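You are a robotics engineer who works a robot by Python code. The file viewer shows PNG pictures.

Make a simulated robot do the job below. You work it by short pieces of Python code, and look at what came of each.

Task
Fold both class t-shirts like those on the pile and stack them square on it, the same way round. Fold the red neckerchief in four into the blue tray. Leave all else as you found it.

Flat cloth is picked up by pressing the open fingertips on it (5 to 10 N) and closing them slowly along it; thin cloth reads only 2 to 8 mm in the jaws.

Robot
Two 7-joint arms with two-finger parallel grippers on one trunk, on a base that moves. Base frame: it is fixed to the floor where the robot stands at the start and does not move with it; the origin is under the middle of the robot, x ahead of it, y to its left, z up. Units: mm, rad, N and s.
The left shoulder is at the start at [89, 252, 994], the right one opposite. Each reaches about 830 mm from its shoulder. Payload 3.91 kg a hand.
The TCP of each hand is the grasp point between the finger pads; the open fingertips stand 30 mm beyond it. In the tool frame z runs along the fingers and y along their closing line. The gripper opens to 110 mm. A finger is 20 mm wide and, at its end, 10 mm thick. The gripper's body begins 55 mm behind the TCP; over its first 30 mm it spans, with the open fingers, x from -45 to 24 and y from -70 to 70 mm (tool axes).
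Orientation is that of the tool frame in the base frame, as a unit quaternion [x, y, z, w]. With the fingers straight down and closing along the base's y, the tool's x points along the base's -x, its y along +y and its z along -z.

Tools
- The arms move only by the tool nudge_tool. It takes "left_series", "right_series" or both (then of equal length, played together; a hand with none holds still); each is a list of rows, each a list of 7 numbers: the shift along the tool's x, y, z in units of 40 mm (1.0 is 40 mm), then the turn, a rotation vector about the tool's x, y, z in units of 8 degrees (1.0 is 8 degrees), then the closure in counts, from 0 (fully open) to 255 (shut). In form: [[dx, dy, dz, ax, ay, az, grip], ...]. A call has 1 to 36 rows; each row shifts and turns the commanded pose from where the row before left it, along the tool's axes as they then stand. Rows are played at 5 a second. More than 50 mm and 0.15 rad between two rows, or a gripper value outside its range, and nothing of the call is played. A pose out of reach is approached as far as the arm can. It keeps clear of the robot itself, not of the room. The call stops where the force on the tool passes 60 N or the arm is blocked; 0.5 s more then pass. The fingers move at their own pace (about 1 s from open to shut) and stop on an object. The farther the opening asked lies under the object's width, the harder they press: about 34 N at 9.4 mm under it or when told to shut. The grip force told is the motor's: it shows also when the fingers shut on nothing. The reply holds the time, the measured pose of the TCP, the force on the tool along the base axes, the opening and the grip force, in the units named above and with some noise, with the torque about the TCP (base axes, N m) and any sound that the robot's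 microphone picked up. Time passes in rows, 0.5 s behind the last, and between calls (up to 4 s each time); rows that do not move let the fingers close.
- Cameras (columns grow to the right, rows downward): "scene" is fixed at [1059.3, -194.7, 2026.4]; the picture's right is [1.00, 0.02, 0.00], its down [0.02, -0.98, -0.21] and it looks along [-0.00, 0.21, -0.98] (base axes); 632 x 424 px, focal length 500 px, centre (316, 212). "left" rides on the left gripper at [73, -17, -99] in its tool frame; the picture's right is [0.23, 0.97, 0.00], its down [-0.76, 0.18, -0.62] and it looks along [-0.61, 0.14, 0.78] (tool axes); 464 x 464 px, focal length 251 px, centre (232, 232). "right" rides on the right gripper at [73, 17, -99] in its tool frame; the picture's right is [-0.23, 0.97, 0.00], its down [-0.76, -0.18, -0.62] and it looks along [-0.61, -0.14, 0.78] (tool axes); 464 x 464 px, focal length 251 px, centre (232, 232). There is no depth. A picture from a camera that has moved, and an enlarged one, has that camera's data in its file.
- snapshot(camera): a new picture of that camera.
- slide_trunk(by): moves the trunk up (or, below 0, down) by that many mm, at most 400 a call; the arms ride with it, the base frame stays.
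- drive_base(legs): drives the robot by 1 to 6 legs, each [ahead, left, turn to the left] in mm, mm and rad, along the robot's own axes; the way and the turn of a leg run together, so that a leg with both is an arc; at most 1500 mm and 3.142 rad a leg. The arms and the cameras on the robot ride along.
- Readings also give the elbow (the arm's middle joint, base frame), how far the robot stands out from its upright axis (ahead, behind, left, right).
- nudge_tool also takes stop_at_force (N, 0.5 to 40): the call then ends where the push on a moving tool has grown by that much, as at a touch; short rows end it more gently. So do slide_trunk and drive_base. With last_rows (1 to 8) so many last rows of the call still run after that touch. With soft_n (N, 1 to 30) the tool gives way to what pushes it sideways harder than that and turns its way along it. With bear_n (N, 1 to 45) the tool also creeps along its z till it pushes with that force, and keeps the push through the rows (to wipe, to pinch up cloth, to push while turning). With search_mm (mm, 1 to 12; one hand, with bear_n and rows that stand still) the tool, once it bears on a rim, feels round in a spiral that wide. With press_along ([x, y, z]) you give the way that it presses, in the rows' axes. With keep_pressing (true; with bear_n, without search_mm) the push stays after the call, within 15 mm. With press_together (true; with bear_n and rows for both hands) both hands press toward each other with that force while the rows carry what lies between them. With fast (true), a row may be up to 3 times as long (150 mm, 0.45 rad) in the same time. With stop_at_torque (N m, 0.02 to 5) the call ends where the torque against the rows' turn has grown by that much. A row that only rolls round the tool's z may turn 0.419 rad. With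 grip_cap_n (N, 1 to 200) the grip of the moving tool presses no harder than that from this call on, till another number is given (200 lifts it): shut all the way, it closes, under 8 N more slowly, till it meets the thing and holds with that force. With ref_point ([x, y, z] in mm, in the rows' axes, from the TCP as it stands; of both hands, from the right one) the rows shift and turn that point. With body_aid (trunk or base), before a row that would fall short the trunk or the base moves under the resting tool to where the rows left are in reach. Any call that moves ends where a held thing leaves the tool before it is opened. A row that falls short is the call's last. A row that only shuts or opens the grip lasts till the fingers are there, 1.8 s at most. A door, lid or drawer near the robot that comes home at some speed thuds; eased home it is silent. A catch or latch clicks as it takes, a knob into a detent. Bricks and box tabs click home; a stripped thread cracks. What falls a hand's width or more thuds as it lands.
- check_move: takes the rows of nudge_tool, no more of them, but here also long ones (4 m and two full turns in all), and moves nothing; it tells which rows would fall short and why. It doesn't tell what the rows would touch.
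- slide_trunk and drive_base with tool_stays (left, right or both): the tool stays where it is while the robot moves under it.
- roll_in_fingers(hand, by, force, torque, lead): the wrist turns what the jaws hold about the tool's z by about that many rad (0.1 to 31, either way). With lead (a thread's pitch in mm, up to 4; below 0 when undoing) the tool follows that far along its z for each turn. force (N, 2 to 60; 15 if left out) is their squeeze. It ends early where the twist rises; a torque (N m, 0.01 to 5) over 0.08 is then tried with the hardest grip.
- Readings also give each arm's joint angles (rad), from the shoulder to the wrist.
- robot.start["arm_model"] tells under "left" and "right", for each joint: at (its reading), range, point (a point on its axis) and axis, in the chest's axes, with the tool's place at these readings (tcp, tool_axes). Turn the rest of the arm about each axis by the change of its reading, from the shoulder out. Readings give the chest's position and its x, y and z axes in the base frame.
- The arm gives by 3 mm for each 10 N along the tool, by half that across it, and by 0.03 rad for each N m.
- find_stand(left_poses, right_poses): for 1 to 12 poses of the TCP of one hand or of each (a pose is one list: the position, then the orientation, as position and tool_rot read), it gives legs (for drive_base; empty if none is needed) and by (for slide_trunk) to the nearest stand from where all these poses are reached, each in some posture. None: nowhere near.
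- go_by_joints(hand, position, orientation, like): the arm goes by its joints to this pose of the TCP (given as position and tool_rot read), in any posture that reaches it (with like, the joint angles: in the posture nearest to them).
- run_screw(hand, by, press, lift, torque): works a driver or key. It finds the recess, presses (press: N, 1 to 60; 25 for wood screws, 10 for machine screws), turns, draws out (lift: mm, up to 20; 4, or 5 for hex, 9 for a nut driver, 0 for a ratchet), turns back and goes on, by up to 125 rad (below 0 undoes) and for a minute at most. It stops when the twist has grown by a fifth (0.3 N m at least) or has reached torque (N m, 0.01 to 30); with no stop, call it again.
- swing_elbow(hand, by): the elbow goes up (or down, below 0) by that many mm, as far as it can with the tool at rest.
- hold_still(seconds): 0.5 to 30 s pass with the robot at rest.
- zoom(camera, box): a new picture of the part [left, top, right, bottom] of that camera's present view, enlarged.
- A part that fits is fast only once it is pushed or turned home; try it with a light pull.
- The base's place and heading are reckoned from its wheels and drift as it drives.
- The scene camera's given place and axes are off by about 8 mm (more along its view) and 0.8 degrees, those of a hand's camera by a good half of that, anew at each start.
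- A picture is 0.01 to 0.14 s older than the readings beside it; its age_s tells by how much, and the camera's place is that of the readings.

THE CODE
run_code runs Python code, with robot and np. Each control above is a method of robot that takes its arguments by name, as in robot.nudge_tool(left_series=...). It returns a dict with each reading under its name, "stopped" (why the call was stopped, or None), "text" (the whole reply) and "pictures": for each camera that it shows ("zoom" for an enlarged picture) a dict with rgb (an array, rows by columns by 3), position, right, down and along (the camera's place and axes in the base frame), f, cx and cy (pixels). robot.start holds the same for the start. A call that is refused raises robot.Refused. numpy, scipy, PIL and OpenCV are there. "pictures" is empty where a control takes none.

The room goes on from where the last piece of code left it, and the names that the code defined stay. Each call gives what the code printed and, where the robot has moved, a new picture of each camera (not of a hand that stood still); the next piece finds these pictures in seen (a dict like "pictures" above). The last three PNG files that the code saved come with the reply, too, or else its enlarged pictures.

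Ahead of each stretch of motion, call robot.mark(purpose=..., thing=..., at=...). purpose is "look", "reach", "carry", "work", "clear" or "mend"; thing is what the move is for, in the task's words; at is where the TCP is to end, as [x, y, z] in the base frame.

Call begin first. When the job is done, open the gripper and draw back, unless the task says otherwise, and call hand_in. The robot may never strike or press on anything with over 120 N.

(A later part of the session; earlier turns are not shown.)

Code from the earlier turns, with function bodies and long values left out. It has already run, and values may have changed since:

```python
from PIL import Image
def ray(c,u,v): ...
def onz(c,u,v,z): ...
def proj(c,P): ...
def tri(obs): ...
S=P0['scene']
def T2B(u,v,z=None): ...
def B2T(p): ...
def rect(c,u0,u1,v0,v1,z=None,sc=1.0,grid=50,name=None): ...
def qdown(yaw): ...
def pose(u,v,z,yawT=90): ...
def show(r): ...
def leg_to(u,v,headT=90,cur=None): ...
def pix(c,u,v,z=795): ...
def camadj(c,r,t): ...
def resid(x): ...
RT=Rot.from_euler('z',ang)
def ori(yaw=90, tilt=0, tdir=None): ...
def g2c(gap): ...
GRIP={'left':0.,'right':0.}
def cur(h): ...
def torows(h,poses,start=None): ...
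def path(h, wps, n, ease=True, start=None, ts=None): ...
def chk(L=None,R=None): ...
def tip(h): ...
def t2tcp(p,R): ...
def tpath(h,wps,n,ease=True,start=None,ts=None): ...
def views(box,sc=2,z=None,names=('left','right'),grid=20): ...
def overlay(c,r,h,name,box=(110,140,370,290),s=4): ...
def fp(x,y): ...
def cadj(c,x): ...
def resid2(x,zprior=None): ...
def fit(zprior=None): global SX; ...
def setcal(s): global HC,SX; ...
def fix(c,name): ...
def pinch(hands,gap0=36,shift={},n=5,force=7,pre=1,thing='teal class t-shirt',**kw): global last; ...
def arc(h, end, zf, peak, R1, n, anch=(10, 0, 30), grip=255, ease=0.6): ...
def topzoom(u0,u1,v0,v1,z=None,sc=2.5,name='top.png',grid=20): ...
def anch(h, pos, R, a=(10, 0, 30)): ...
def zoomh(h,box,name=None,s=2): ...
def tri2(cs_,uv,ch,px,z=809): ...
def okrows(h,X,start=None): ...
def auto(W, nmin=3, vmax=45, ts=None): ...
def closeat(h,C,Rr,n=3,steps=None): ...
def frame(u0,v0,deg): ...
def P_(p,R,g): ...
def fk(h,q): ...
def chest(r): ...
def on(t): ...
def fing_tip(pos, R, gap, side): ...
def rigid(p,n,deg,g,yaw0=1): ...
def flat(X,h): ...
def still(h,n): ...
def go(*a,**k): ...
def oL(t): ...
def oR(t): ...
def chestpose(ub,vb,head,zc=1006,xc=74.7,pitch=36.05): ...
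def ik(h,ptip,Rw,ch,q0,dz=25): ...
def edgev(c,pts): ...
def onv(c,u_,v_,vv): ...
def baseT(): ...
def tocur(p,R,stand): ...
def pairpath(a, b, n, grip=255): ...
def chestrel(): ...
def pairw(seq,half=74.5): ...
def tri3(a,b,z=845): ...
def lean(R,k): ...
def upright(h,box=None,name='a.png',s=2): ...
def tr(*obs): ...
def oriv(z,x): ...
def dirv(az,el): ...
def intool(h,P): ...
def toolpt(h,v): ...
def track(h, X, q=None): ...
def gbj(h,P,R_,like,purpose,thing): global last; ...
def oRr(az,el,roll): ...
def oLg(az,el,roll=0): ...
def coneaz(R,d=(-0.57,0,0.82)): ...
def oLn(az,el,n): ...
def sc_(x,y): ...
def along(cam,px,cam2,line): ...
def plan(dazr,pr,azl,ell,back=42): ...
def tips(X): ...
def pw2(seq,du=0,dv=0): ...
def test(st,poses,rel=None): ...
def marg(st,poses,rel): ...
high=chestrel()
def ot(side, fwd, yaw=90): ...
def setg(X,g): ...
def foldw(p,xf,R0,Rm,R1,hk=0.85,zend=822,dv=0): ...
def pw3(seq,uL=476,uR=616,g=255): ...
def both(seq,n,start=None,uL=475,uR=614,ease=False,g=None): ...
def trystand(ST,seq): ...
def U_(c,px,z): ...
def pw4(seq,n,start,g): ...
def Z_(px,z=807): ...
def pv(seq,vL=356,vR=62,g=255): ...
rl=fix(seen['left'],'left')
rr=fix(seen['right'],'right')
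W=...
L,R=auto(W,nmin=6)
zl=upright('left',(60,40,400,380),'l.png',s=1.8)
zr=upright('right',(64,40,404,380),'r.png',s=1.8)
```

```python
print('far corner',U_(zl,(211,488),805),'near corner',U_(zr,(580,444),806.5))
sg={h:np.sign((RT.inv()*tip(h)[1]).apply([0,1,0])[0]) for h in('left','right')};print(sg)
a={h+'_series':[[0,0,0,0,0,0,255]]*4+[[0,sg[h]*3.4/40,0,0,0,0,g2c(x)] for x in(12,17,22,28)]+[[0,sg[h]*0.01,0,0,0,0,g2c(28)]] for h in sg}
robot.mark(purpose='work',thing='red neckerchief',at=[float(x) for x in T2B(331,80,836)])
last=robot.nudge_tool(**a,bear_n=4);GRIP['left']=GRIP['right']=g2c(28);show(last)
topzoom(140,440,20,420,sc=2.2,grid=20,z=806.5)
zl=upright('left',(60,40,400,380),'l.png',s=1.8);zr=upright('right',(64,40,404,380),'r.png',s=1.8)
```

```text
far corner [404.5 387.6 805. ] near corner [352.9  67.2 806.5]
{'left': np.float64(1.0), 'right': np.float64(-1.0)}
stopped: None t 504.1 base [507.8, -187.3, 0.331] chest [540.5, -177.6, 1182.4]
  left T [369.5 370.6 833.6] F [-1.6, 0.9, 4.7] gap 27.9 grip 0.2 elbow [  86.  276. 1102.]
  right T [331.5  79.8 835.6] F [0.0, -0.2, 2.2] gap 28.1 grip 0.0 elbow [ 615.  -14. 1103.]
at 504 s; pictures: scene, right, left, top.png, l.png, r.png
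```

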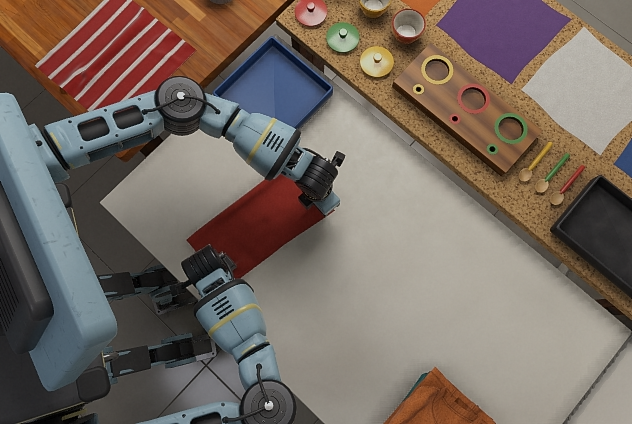

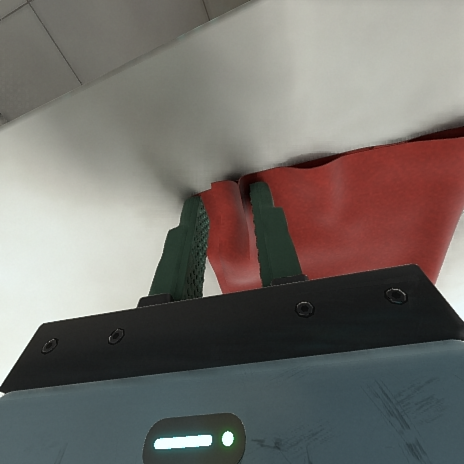

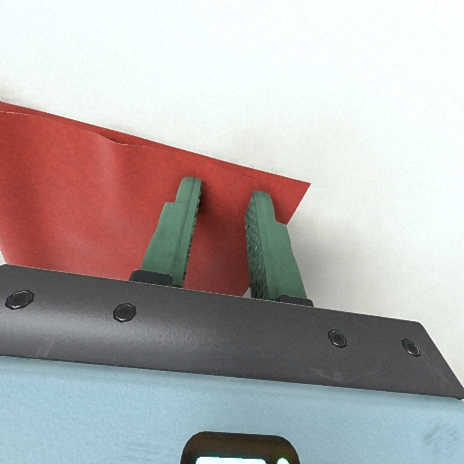

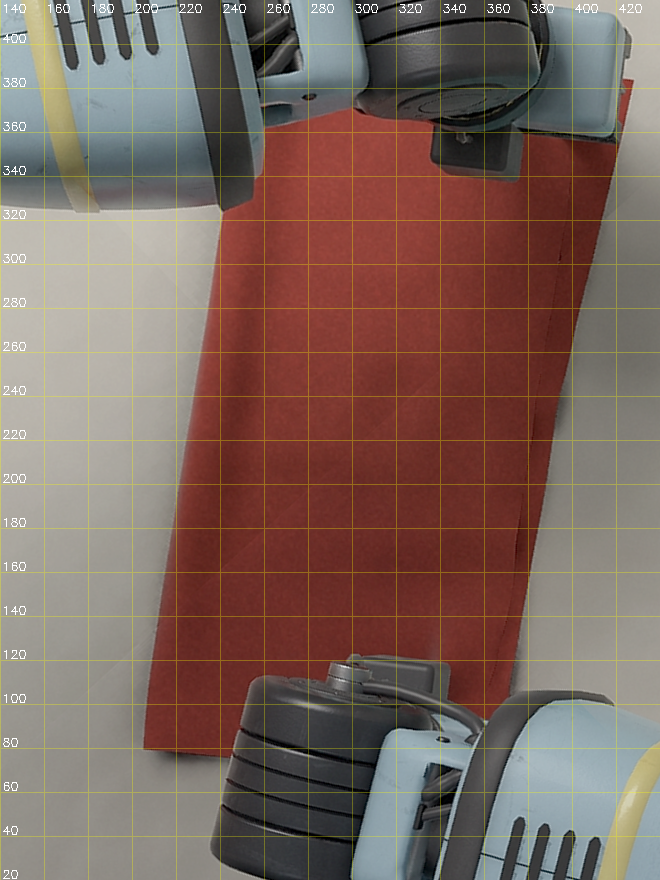

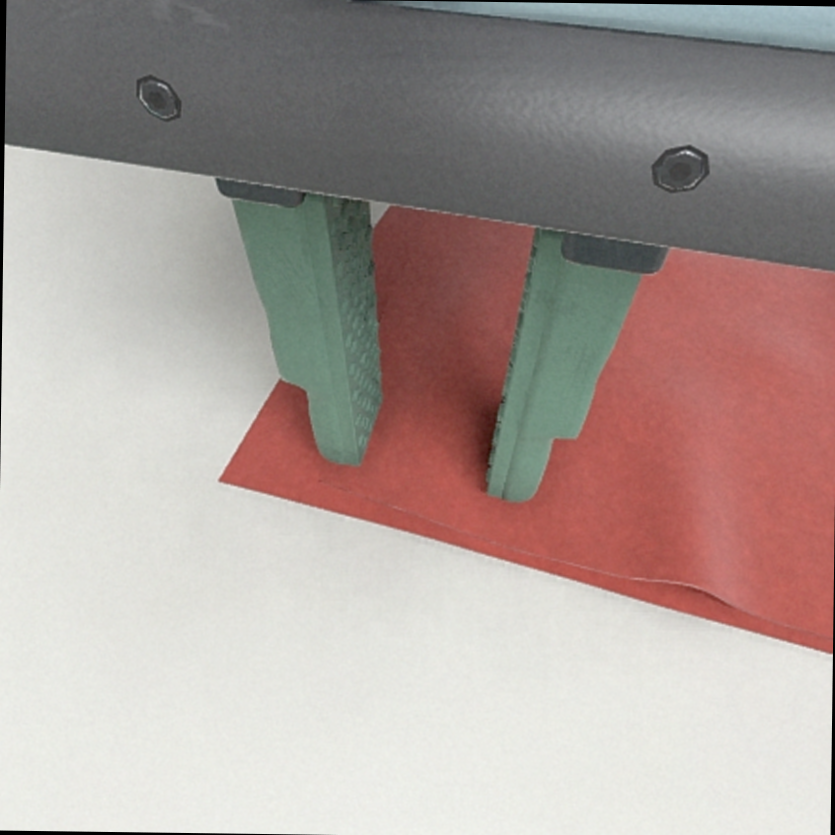

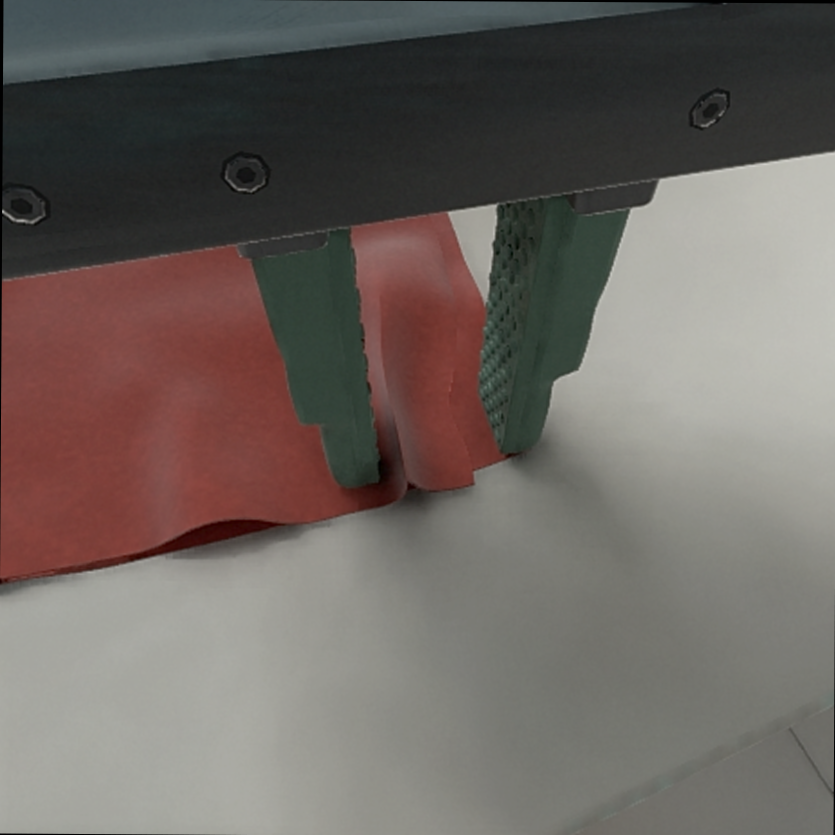

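```python
pl,RL0=tip('left');pr,RR0=tip('right');g=g2c(28);a_=dirv(-6,0)
R=tpath('right',[(pr+[0,0,2.5],RR0,g),(pr+a_*18+[0,0,2.5],RR0,g),(pr+a_*38+[0,0,3],RR0,g),(pr+a_*44+[0,0,30],RR0,g)],7,ease=False,ts=[0.12,0.42,0.75,1])
L=tpath('left',[(pl+[0,0,10],RL0,g),(pl+[-25,-25,70],ori(-85,0),g)],7)
g=g2c(34)
Lb=tpath('left',[((205,100,880),ori(-8,0),g)],12,start=(pl+[-25,-25,70],ori(-85,0)),ease=False)
Rb=tpath('right',[((365,85,880),ori(125,0),g),((340,86,882),ori(172,0),g)],12,start=(pr+a_*44+[0,0,30],RR0),ease=False)
L+=setg(Lb,g);R+=setg(Rb,g)
print(okrows('left',L),okrows('right',R),chk(L,R)['text'][:300])
for nm,(pl_,pr_) in dict(a=((210,98,805),(335,88,806)),).items():
    print(chk(tpath('left',[(pl_,ori(-8,0),g)],8),tpath('right',[(pr_,ori(172,0),g)],8))['text'][:300])
```

```text
True True every row is in reach
every row is in reach
at 504 s; pictures: scene
```

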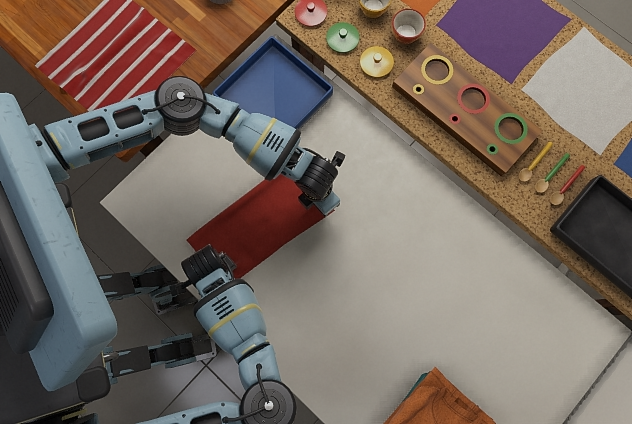

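```python
import inspect
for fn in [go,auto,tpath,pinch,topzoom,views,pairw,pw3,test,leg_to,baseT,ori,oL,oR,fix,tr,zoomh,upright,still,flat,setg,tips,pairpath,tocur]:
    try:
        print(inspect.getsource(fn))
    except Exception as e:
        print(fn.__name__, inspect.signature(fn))
print(tip('left'),tip('right'))
print(np.round(L,2)); print(np.round(R,2))
```

```text
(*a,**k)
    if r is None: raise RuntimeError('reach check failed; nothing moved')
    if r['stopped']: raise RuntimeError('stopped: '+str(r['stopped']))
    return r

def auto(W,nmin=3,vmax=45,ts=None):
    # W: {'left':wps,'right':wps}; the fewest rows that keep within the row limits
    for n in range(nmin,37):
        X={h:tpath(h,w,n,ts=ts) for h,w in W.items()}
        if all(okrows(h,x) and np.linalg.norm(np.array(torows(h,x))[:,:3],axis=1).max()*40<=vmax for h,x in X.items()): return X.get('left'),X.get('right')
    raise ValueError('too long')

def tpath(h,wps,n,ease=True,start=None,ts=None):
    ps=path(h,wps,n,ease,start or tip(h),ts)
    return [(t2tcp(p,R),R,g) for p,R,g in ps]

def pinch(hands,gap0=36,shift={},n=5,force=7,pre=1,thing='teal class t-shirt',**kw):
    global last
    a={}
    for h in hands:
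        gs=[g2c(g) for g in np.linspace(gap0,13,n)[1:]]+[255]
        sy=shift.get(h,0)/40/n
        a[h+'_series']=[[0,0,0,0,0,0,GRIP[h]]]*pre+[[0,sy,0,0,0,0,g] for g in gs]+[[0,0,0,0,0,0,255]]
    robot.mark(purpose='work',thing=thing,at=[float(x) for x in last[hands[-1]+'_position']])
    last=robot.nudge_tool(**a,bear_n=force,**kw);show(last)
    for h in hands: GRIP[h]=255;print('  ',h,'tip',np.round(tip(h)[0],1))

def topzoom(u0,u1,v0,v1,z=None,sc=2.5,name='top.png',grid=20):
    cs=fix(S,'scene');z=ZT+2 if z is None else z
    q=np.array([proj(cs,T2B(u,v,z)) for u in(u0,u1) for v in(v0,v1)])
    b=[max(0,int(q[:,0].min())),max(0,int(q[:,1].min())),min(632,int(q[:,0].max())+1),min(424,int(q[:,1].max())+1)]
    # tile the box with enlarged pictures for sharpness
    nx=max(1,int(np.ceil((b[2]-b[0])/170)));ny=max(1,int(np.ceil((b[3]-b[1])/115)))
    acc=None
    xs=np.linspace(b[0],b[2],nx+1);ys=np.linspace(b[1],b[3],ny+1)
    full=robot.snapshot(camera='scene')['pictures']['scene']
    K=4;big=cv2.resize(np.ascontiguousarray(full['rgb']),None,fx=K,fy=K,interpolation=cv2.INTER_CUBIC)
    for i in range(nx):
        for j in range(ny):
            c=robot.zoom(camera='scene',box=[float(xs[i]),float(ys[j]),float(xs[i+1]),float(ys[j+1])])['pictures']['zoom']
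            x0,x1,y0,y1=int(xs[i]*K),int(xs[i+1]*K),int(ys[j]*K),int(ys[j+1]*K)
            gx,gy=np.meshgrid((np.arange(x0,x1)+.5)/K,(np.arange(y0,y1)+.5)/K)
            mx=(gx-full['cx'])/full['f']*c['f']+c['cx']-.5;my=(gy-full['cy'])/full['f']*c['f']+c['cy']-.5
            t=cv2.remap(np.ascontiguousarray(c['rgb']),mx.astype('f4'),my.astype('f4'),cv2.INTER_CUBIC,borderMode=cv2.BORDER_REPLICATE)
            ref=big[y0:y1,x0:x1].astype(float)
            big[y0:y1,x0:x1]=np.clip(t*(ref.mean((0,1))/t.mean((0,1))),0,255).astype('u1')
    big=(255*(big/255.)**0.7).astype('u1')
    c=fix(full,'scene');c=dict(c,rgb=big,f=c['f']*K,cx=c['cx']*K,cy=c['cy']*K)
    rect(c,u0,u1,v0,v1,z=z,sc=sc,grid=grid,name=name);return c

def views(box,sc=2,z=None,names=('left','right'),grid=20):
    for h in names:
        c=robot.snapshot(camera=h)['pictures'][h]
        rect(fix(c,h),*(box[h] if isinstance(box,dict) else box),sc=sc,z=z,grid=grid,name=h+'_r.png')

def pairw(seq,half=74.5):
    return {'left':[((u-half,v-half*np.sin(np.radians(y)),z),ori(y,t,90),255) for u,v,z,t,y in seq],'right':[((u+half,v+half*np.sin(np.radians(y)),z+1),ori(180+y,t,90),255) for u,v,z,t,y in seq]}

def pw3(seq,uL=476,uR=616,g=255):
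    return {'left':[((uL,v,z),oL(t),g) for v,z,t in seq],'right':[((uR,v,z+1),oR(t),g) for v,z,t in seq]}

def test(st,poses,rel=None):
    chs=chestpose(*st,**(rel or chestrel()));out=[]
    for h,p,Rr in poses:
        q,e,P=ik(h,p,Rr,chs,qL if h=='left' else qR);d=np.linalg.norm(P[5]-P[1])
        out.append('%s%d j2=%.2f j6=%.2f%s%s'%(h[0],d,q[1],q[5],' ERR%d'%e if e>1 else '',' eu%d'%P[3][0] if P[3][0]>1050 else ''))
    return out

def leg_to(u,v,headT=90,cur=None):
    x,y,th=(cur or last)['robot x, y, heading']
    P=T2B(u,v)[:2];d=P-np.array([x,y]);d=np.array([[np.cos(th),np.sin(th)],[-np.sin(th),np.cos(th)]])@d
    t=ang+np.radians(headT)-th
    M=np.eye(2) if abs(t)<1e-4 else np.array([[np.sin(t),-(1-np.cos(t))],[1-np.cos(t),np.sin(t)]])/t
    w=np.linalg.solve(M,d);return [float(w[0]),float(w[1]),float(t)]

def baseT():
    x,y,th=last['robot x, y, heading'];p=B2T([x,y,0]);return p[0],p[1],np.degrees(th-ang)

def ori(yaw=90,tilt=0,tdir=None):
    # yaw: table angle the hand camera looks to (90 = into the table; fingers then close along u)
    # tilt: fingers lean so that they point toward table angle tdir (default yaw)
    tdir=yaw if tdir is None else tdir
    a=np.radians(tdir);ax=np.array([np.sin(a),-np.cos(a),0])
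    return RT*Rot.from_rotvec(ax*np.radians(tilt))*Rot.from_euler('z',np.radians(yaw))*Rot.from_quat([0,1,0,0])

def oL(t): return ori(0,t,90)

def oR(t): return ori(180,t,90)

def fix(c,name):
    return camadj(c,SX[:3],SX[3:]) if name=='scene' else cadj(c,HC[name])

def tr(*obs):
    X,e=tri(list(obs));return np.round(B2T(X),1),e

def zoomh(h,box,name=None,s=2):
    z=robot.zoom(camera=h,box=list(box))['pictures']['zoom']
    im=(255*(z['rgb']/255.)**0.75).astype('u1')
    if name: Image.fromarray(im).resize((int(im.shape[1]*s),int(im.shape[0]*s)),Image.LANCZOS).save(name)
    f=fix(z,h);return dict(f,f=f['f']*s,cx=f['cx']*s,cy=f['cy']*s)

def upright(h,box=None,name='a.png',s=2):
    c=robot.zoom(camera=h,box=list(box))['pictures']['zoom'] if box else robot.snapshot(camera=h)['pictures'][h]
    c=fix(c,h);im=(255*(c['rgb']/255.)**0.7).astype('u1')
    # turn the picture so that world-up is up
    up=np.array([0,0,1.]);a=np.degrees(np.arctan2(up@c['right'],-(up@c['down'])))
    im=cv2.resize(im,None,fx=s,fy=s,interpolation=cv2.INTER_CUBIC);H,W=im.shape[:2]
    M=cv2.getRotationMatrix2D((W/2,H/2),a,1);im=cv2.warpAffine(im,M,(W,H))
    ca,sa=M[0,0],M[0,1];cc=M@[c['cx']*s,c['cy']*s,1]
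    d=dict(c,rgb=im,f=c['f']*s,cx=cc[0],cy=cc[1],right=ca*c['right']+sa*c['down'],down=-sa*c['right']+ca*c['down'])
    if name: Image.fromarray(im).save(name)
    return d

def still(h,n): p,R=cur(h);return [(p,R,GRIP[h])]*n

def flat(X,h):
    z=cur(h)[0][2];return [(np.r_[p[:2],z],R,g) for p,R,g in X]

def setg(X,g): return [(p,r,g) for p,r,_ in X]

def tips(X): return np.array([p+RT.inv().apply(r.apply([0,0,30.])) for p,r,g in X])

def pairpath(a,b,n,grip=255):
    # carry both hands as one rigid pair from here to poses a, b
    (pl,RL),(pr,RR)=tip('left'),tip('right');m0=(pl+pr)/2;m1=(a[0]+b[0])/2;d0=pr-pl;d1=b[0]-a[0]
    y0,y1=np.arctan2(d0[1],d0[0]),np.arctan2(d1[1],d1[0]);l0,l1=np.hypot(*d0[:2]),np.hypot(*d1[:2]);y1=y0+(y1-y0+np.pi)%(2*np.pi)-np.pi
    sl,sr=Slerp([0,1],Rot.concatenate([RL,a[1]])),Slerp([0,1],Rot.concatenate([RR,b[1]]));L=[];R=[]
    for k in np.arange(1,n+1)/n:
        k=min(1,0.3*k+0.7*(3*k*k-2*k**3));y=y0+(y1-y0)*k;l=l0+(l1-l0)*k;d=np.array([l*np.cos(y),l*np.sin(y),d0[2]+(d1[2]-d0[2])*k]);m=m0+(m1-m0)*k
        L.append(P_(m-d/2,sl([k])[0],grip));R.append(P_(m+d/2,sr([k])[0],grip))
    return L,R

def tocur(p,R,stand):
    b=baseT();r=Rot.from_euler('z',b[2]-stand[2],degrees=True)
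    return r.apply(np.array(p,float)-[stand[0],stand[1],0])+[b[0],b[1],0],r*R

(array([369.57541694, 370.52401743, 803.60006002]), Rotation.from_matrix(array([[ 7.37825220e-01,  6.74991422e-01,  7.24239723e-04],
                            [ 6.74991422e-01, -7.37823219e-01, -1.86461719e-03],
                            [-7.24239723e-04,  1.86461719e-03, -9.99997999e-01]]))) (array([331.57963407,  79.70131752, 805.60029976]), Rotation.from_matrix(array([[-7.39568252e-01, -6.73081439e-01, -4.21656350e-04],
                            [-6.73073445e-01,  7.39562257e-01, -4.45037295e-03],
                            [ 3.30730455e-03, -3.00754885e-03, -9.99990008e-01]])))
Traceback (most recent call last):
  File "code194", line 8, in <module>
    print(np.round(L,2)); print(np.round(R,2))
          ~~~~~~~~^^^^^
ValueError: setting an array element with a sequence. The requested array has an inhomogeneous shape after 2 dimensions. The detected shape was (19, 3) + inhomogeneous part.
at 504 s; pictures: none, as the robot has not moved
```

```python
for X in (L,R):
    print(np.round([np.r_[B2T(p+r.apply([0,0,30.])),g] for p,r,g in X],1))
c=topzoom(-40,480,0,660,sc=1.6)
views((140,460,20,440),sc=2,z=807)
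```

```text
[[-292.6  120.   811.6  190.1]
 [-292.6  119.3  822.3  190.1]
 [-292.8  115.9  834.6  190.1]
 [-293.2  109.5  847.2  190.1]
 [-293.7  100.9  858.5  190.1]
 [-294.2   91.9  867.6  190.1]
 [-294.6   84.7  873.6  190.1]
 [-289.7   61.7  874.1  176.2]
 [-284.8   38.7  874.7  176.2]
 [-279.9   15.7  875.2  176.2]
 [-274.9   -7.4  875.7  176.2]
 [-270.   -30.4  876.3  176.2]
 [-265.1  -53.4  876.8  176.2]
 [-260.2  -76.4  877.3  176.2]
 [-255.3  -99.4  877.9  176.2]
 [-250.4 -122.4  878.4  176.2]
 [-245.5 -145.5  878.9  176.2]
 [-240.5 -168.5  879.5  176.2]
 [-235.6 -191.5  880.   176.2]]
[[-127.5 -122.5  808.1  190.1]
 [-121.2 -117.9  808.1  190.1]
 [-112.6 -111.8  808.1  190.1]
 [-104.7 -106.1  808.2  190.1]
 [ -97.9 -101.2  808.5  190.1]
 [ -94.1  -98.5  815.3  190.1]
 [ -91.9  -96.9  835.6  190.1]
 [ -94.4  -95.8  847.   176.2]
 [ -97.   -95.   857.8  176.2]
 [ -99.8  -94.7  867.2  176.2]
 [-102.4  -94.9  874.5  176.2]
 [-104.8  -95.6  879.   176.2]
 [-107.   -96.9  880.2  176.2]
 [-109.4  -98.7  880.8  176.2]
 [-112.1 -100.8  881.2  176.2]
 [-115.1 -103.3  881.6  176.2]
 [-118.3 -106.   881.8  176.2]
 [-121.8 -109.   881.9  176.2]
 [-125.5 -112.2  882.   176.2]]
at 504 s; pictures: top.png, left_r.png, right_r.png
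```

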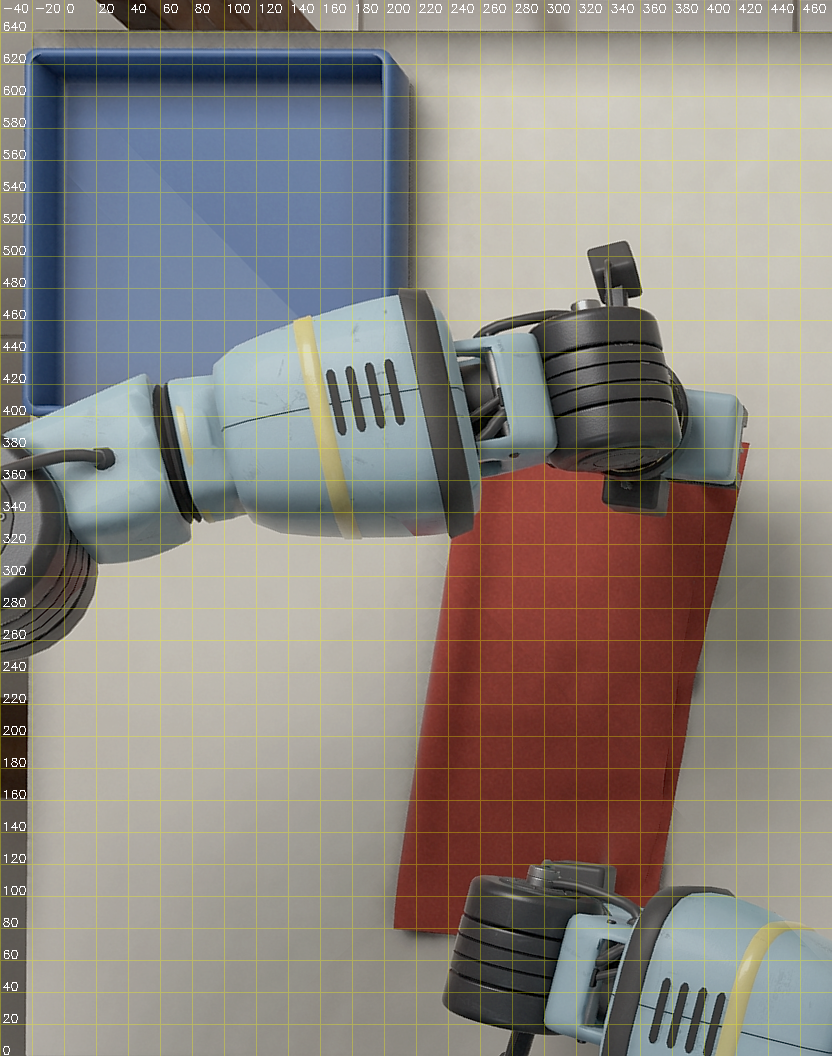

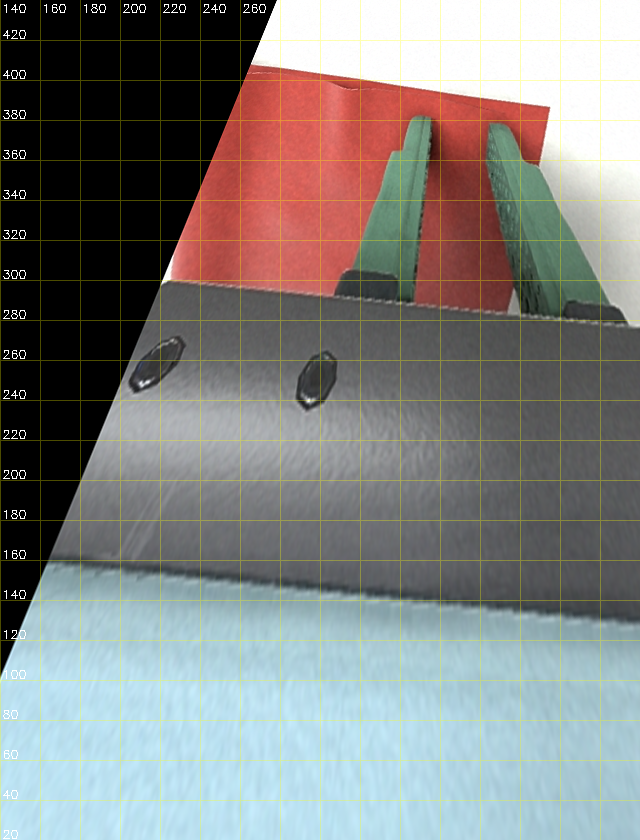

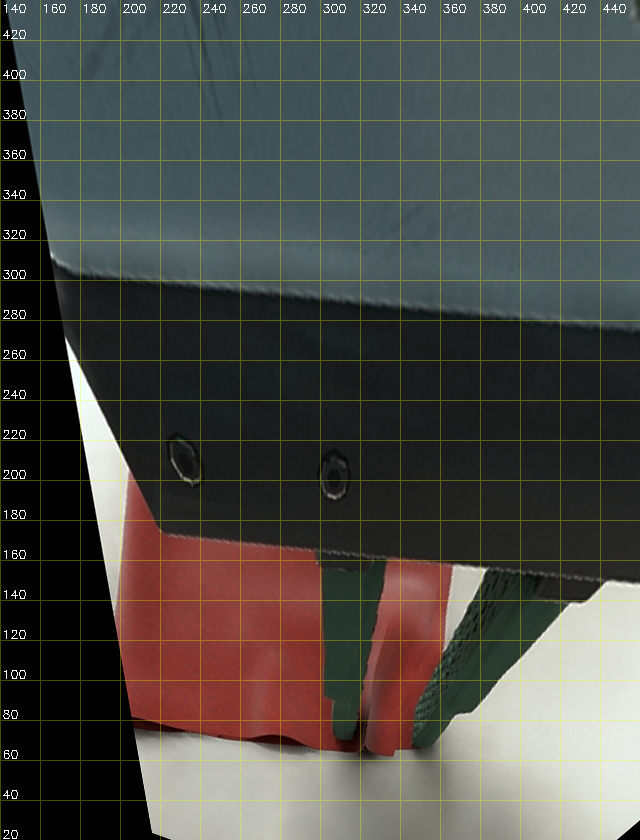

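```python
print(np.round(tips(L),1)[[0,3,6,-1]]);print(np.round(tips(R),1)[:8]);print(np.round(tips(R),1)[-1])
assert abs(tips(L)[-1][0]-205)<3 and abs(tips(R)[-1][0]-340)<3
r=go(L,R,'reach','red neckerchief')
c=topzoom(120,480,0,460,sc=2)
views((140,460,20,440),sc=2,z=807)
```

```text
[[369.6 370.5 811.6]
 [362.1 363.1 847.2]
 [344.6 345.5 873.6]
 [205.  100.  880. ]]
[[331.8  79.7 808.1]
 [339.5  78.9 808.1]
 [350.   77.8 808.1]
 [359.6  76.8 808.2]
 [368.   75.9 808.5]
 [372.7  75.4 815.3]
 [375.3  75.1 835.6]
 [374.2  77.6 847. ]]
[340.  86. 882.]
stopped: None t 508.5 base [507.9, -187.3, 0.331] chest [541.5, -177.7, 1181.8]
  left T [204.3 101.1 908.9] F [-0.3, 0.4, 0.4] gap 34.2 grip 0.0 elbow [ -40.  291. 1109.]
  right T [340.1  86.4 911.5] F [0.0, -0.6, 1.0] gap 34.2 grip 0.1 elbow [ 625.  -12. 1169.]
  >> ["left joints allow a turn about the tool's z of: [3.665, -2.443]", "right joints allow a turn about the tool's z of: [3.142, -2.793]", 'stops so far: 1']
   left tip [204.3 101.  878.9] joints [1.742, 0.679, -1.663, 2.48, 1.278, -1.566, 0.613]
   right tip [340.1  86.5 881.5] joints [1.976, 0.201, -1.806, 2.042, 1.464, -1.36, -0.098]
at 508 s; pictures: scene, right, left, top.png, left_r.png, right_r.png
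```

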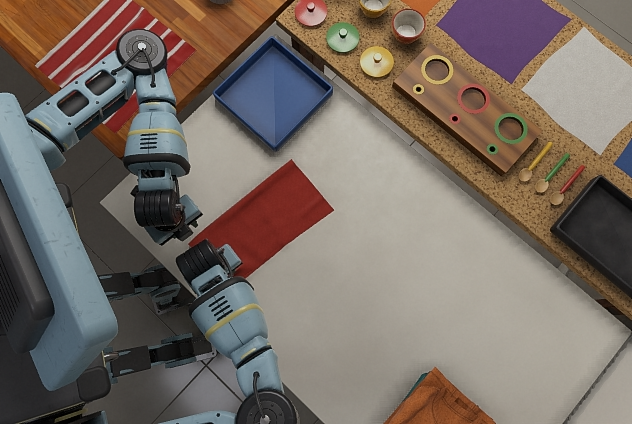

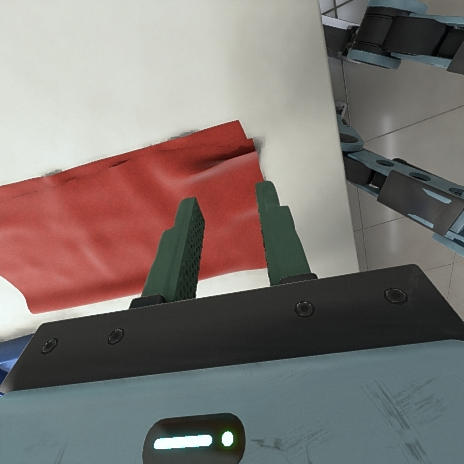

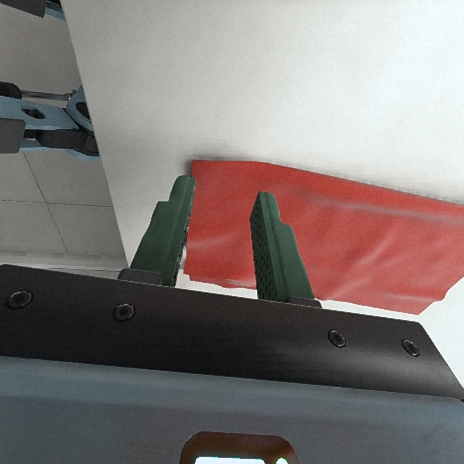

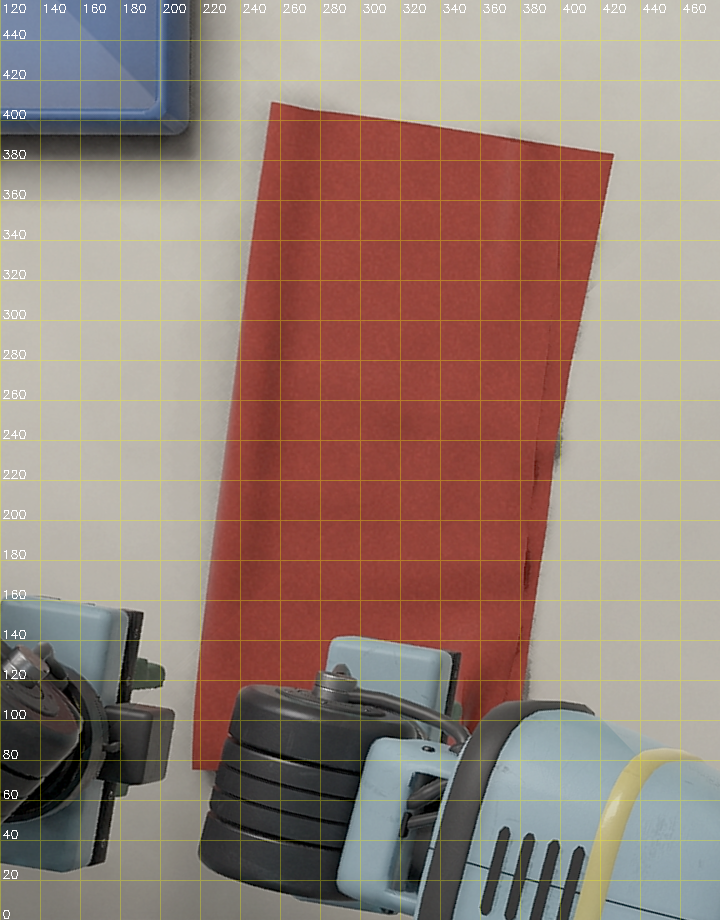

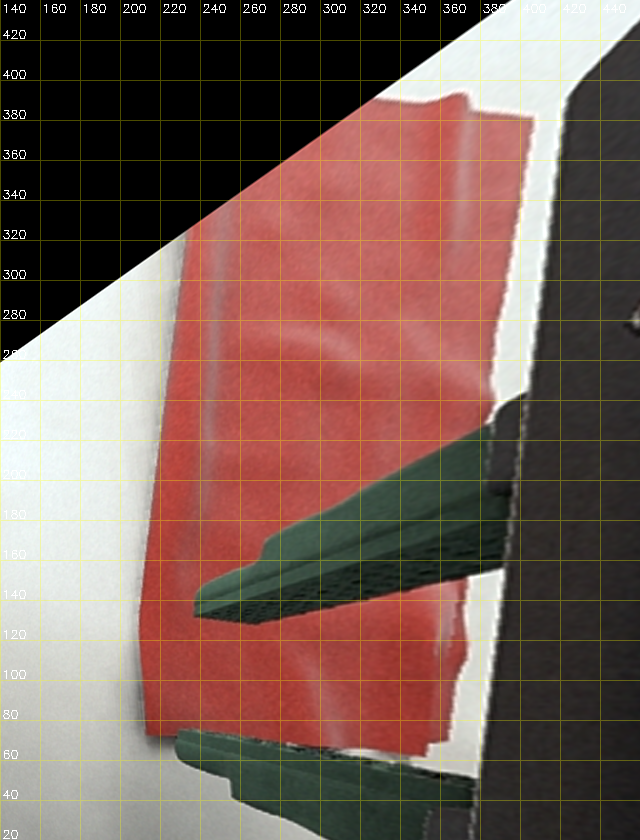

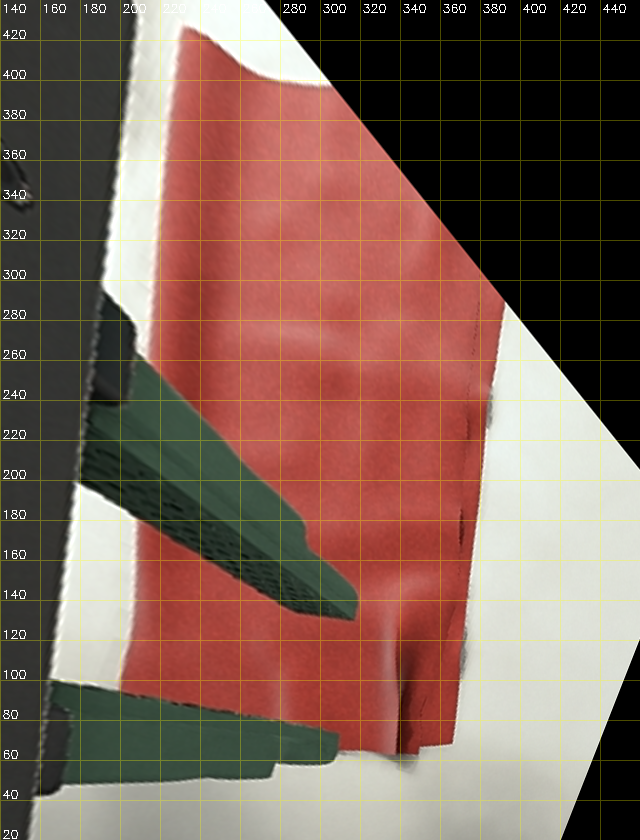

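```python
print(high)
half=61.5
def pr(u,v,z,t,y=0,g=255,half=half):
    d=np.array([np.cos(np.radians(y)),np.sin(np.radians(y)),0])*half;c=np.array([u,v,z],float)
    return (c-d,ori(y,t,90+y),g),(c+d+[0,0,1.5],ori(180+y,t,90+y),g)
def poses(*a,**k):
    l,r=pr(*a,**k);return [('left',l[0],l[1]),('right',r[0],r[1])]
b=baseT();print(b)
print('pinch',test(b,poses(299,235,803,0,-6)))
print('lift',test(b,poses(299,235,1000,0,-6)))
for st in [(181.6,-204.8,85),(181.6,-204.8,90),(181.6,-204.8,96),(181.6,-204.8,102)]:
    print(st)
    for a in [(90,590,965,55),(90,585,955,50),(90,545,935,45),(90,500,880,35),(90,452,820,25),(90,452,820,20),(90,430,900,25)]:
        print('  ',a,test(st,poses(*a)))
print(last['text'])
```

```text
{'zc': np.float64(1181.6), 'xc': np.float64(33.259611984295354), 'pitch': np.float64(22.96694455585054)}
(np.float64(181.64556024279847), np.float64(-204.70973539612152), np.float64(60.63540341447392))
pinch ['l401 j2=0.70 j6=-1.27', 'r536 j2=0.00 j6=-1.25']
lift ['l375 j2=0.76 j6=-1.55', 'r516 j2=0.06 j6=-1.55']
(181.6, -204.8, 85)
   (90, 590, 965, 55) ['l553 j2=0.51 j6=-0.85', 'r641 j2=-0.39 j6=-0.73 ERR12']
   (90, 585, 955, 50) ['l559 j2=0.49 j6=-0.86', 'r641 j2=-0.39 j6=-0.78 ERR16']
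   (90, 545, 935, 45) ['l534 j2=0.55 j6=-0.95', 'r636 j2=-0.36 j6=-0.81']
   (90, 500, 880, 35) ['l524 j2=0.57 j6=-1.00', 'r627 j2=-0.29 j6=-0.91']
   (90, 452, 820, 25) ['l521 j2=0.58 j6=-1.03', 'r623 j2=-0.27 j6=-0.95']
   (90, 452, 820, 20) ['l535 j2=0.54 j6=-1.06', 'r637 j2=-0.38 j6=-0.96']
   (90, 430, 900, 25) ['l481 j2=0.66 j6=-1.18', 'r589 j2=-0.13 j6=-1.16']
(181.6, -204.8, 90)
   (90, 590, 965, 55) ['l575 j2=0.35 j6=-0.78', 'r633 j2=-0.24 j6=-0.73']
   (90, 585, 955, 50) ['l581 j2=0.33 j6=-0.80', 'r638 j2=-0.30 j6=-0.72']
   (90, 545, 935, 45) ['l556 j2=0.40 j6=-0.90', 'r615 j2=-0.13 j6=-0.92']
   (90, 500, 880, 35) ['l546 j2=0.42 j6=-0.96', 'r606 j2=-0.09 j6=-0.99']
   (90, 452, 820, 25) ['l542 j2=0.43 j6=-1.00', 'r602 j2=-0.09 j6=-1.01']
   (90, 452, 820, 20) ['l557 j2=0.39 j6=-1.03', 'r616 j2=-0.14 j6=-1.03']
   (90, 430, 900, 25) ['l504 j2=0.52 j6=-1.16', 'r568 j2=0.02 j6=-1.20']
(181.6, -204.8, 96)
   (90, 590, 965, 55) ['l602 j2=0.14 j6=-0.69', 'r607 j2=0.03 j6=-0.90']
   (90, 585, 955, 50) ['l608 j2=0.11 j6=-0.71', 'r612 j2=0.01 j6=-0.90']
   (90, 545, 935, 45) ['l582 j2=0.21 j6=-0.84', 'r589 j2=0.09 j6=-1.02']
   (90, 500, 880, 35) ['l572 j2=0.24 j6=-0.91', 'r580 j2=0.10 j6=-1.06']
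   (90, 452, 820, 25) ['l568 j2=0.25 j6=-0.96', 'r577 j2=0.10 j6=-1.07']
   (90, 452, 820, 20) ['l583 j2=0.21 j6=-1.00', 'r590 j2=0.07 j6=-1.08']
   (90, 430, 900, 25) ['l530 j2=0.35 j6=-1.12', 'r543 j2=0.19 j6=-1.24']
(181.6, -204.8, 102)
   (90, 590, 965, 55) ['l629 j2=-0.11 j6=-0.55', 'r580 j2=0.23 j6=-1.01']
   (90, 585, 955, 50) ['l635 j2=-0.15 j6=-0.61', 'r585 j2=0.22 j6=-1.01']
   (90, 545, 935, 45) ['l609 j2=0.00 j6=-0.75', 'r562 j2=0.27 j6=-1.10']
   (90, 500, 880, 35) ['l599 j2=0.04 j6=-0.85', 'r554 j2=0.29 j6=-1.13']
   (90, 452, 820, 25) ['l594 j2=0.06 j6=-0.92', 'r552 j2=0.28 j6=-1.12']
   (90, 452, 820, 20) ['l609 j2=0.00 j6=-0.96', 'r564 j2=0.26 j6=-1.12']
   (90, 430, 900, 25) ['l557 j2=0.18 j6=-1.09', 'r516 j2=0.35 j6=-1.28']
time: 508.5
left_position: [728.1, 26.1, 908.9]
left_tool_rot: [0.42, 0.907, -0.002, 0.0]
left_ft_force: [-0.3, 0.4, 0.4]
left_torque: [-0.05, -0.04, 0.0]
left_finger_gap: 34.2
left_grasp_force: 0.0
left_joint angles: [1.742, 0.679, -1.663, 2.48, 1.278, -1.566, 0.613]
left_elbow: [671.9, 330.1, 1108.9]
right_position: [819.8, -75.2, 911.5]
right_tool_rot: [0.909, -0.417, 0.001, -0.001]
right_ft_force: [0.0, -0.6, 1.0]
right_torque: [0.08, -0.01, 0.01]
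right_finger_gap: 34.2
right_grasp_force: 0.1
right_joint angles: [1.976, 0.201, -1.806, 2.042, 1.464, -1.36, -0.098]
right_elbow: [967.1, -338.0, 1168.9]
left joints allow a turn about the tool's z of: [3.665, -2.443]
right joints allow a turn about the tool's z of: [3.142, -2.793]
trunk travel left (down, up): [-434.0, 80.0]
robot x, y, heading: [507.9, -187.3, 0.331]
stands out: [450.0, 280.0, 500.0, 360.0]
chest position: [541.5, -177.7, 1181.8]
chest axes: [[0.8711, 0.2992, -0.3895], [-0.3249, 0.9458, 0.0001], [0.3684, 0.1264, 0.921]]
stops so far: 1
at 508 s; pictures: none, as the robot has not moved
```

```python
c=topzoom(-60,260,360,700,z=810,sc=2.5,name='tray.png')
z=robot.zoom(camera='scene',box=[0,0,340,228])['pictures']['zoom']
Image.fromarray((255*(z['rgb']/255.)**0.7).astype('u1')).resize((1264,848),Image.LANCZOS).save('left_side.png')
print(B2T(fix(S,'scene')['position']))
```

```text
[ 583.2948291   156.66506012 2030.9181766 ]
at 508 s; pictures: tray.png, left_side.png
```

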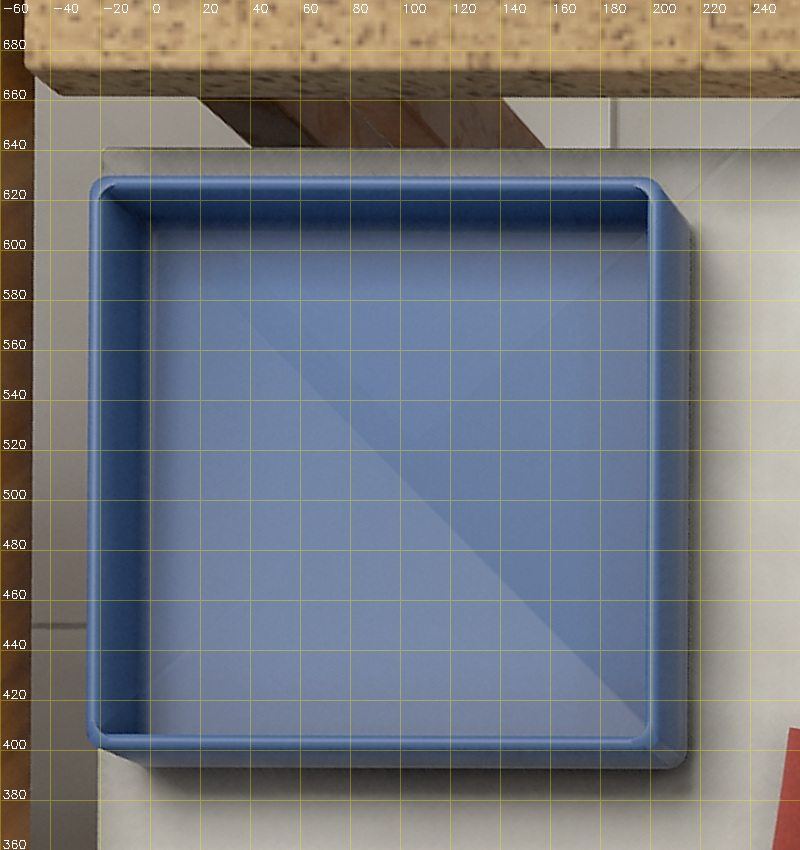

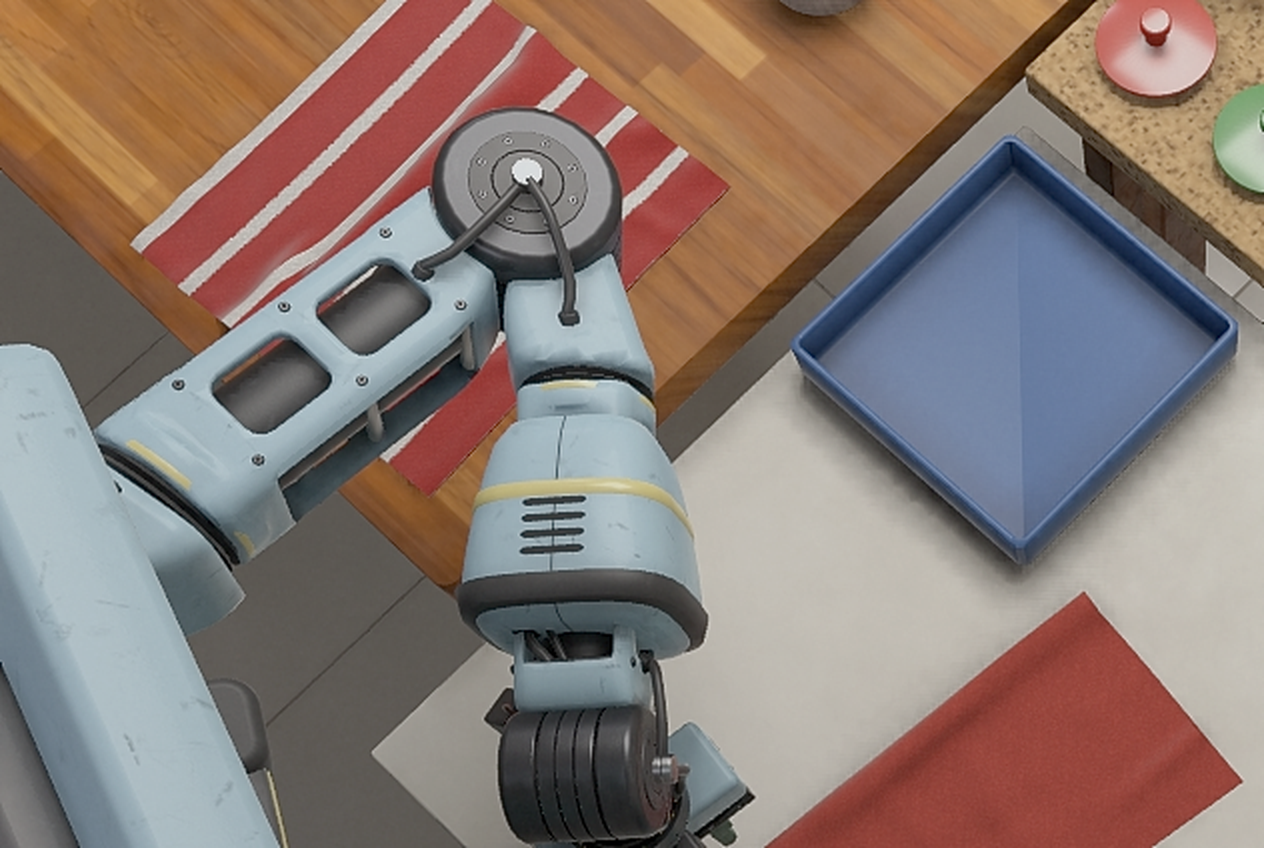

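```python
g=g2c(44)
l,r=pr(299,235,852,0,-6,g)
pl,pR=tip('left')[0],tip('right')[0]
L,R=auto({'left':[((228,200,872),l[1],g),l],'right':[((354,186,874),r[1],g),r]},nmin=6)
print(len(L),chk(L,R)['text'][:400])
# the later poses, for the spacing of the hands
l2,r2=pr(299,235,803,0,-6,g)
L2,R2=auto({'left':[l,l2],'right':[r,r2]},nmin=8)
print(chk(L2,R2)['text'][:400])
res=go(L,R,'reach','red neckerchief')
views((160,460,20,440),sc=2.2,z=807)
```

```text
6 every row is in reach
every row is in reach
stopped: None t 510.4 base [507.8, -187.3, 0.331] chest [541.4, -177.5, 1181.8]
  left T [237.8 241.  882.1] F [-0.7, 0.4, 0.4] gap 44.7 grip 0.1 elbow [ -64.  289. 1117.]
  right T [361.3 228.6 883.9] F [-0.3, -0.5, 0.8] gap 44.1 grip 0.2 elbow [ 574.   16. 1144.]
  >> ["left joints allow a turn about the tool's z of: [3.142, -2.967]", "right joints allow a turn about the tool's z of: [3.491, -2.269]", 'stops so far: 1']
   left tip [237.8 241.  852.1] joints [1.763, 0.752, -1.648, 2.044, 1.333, -1.45, 0.147]
   right tip [361.2 228.5 853.9] joints [1.899, 0.028, -1.785, 1.414, 1.538, -1.346, -0.576]
at 510 s; pictures: scene, right, left, left_r.png, right_r.png
```

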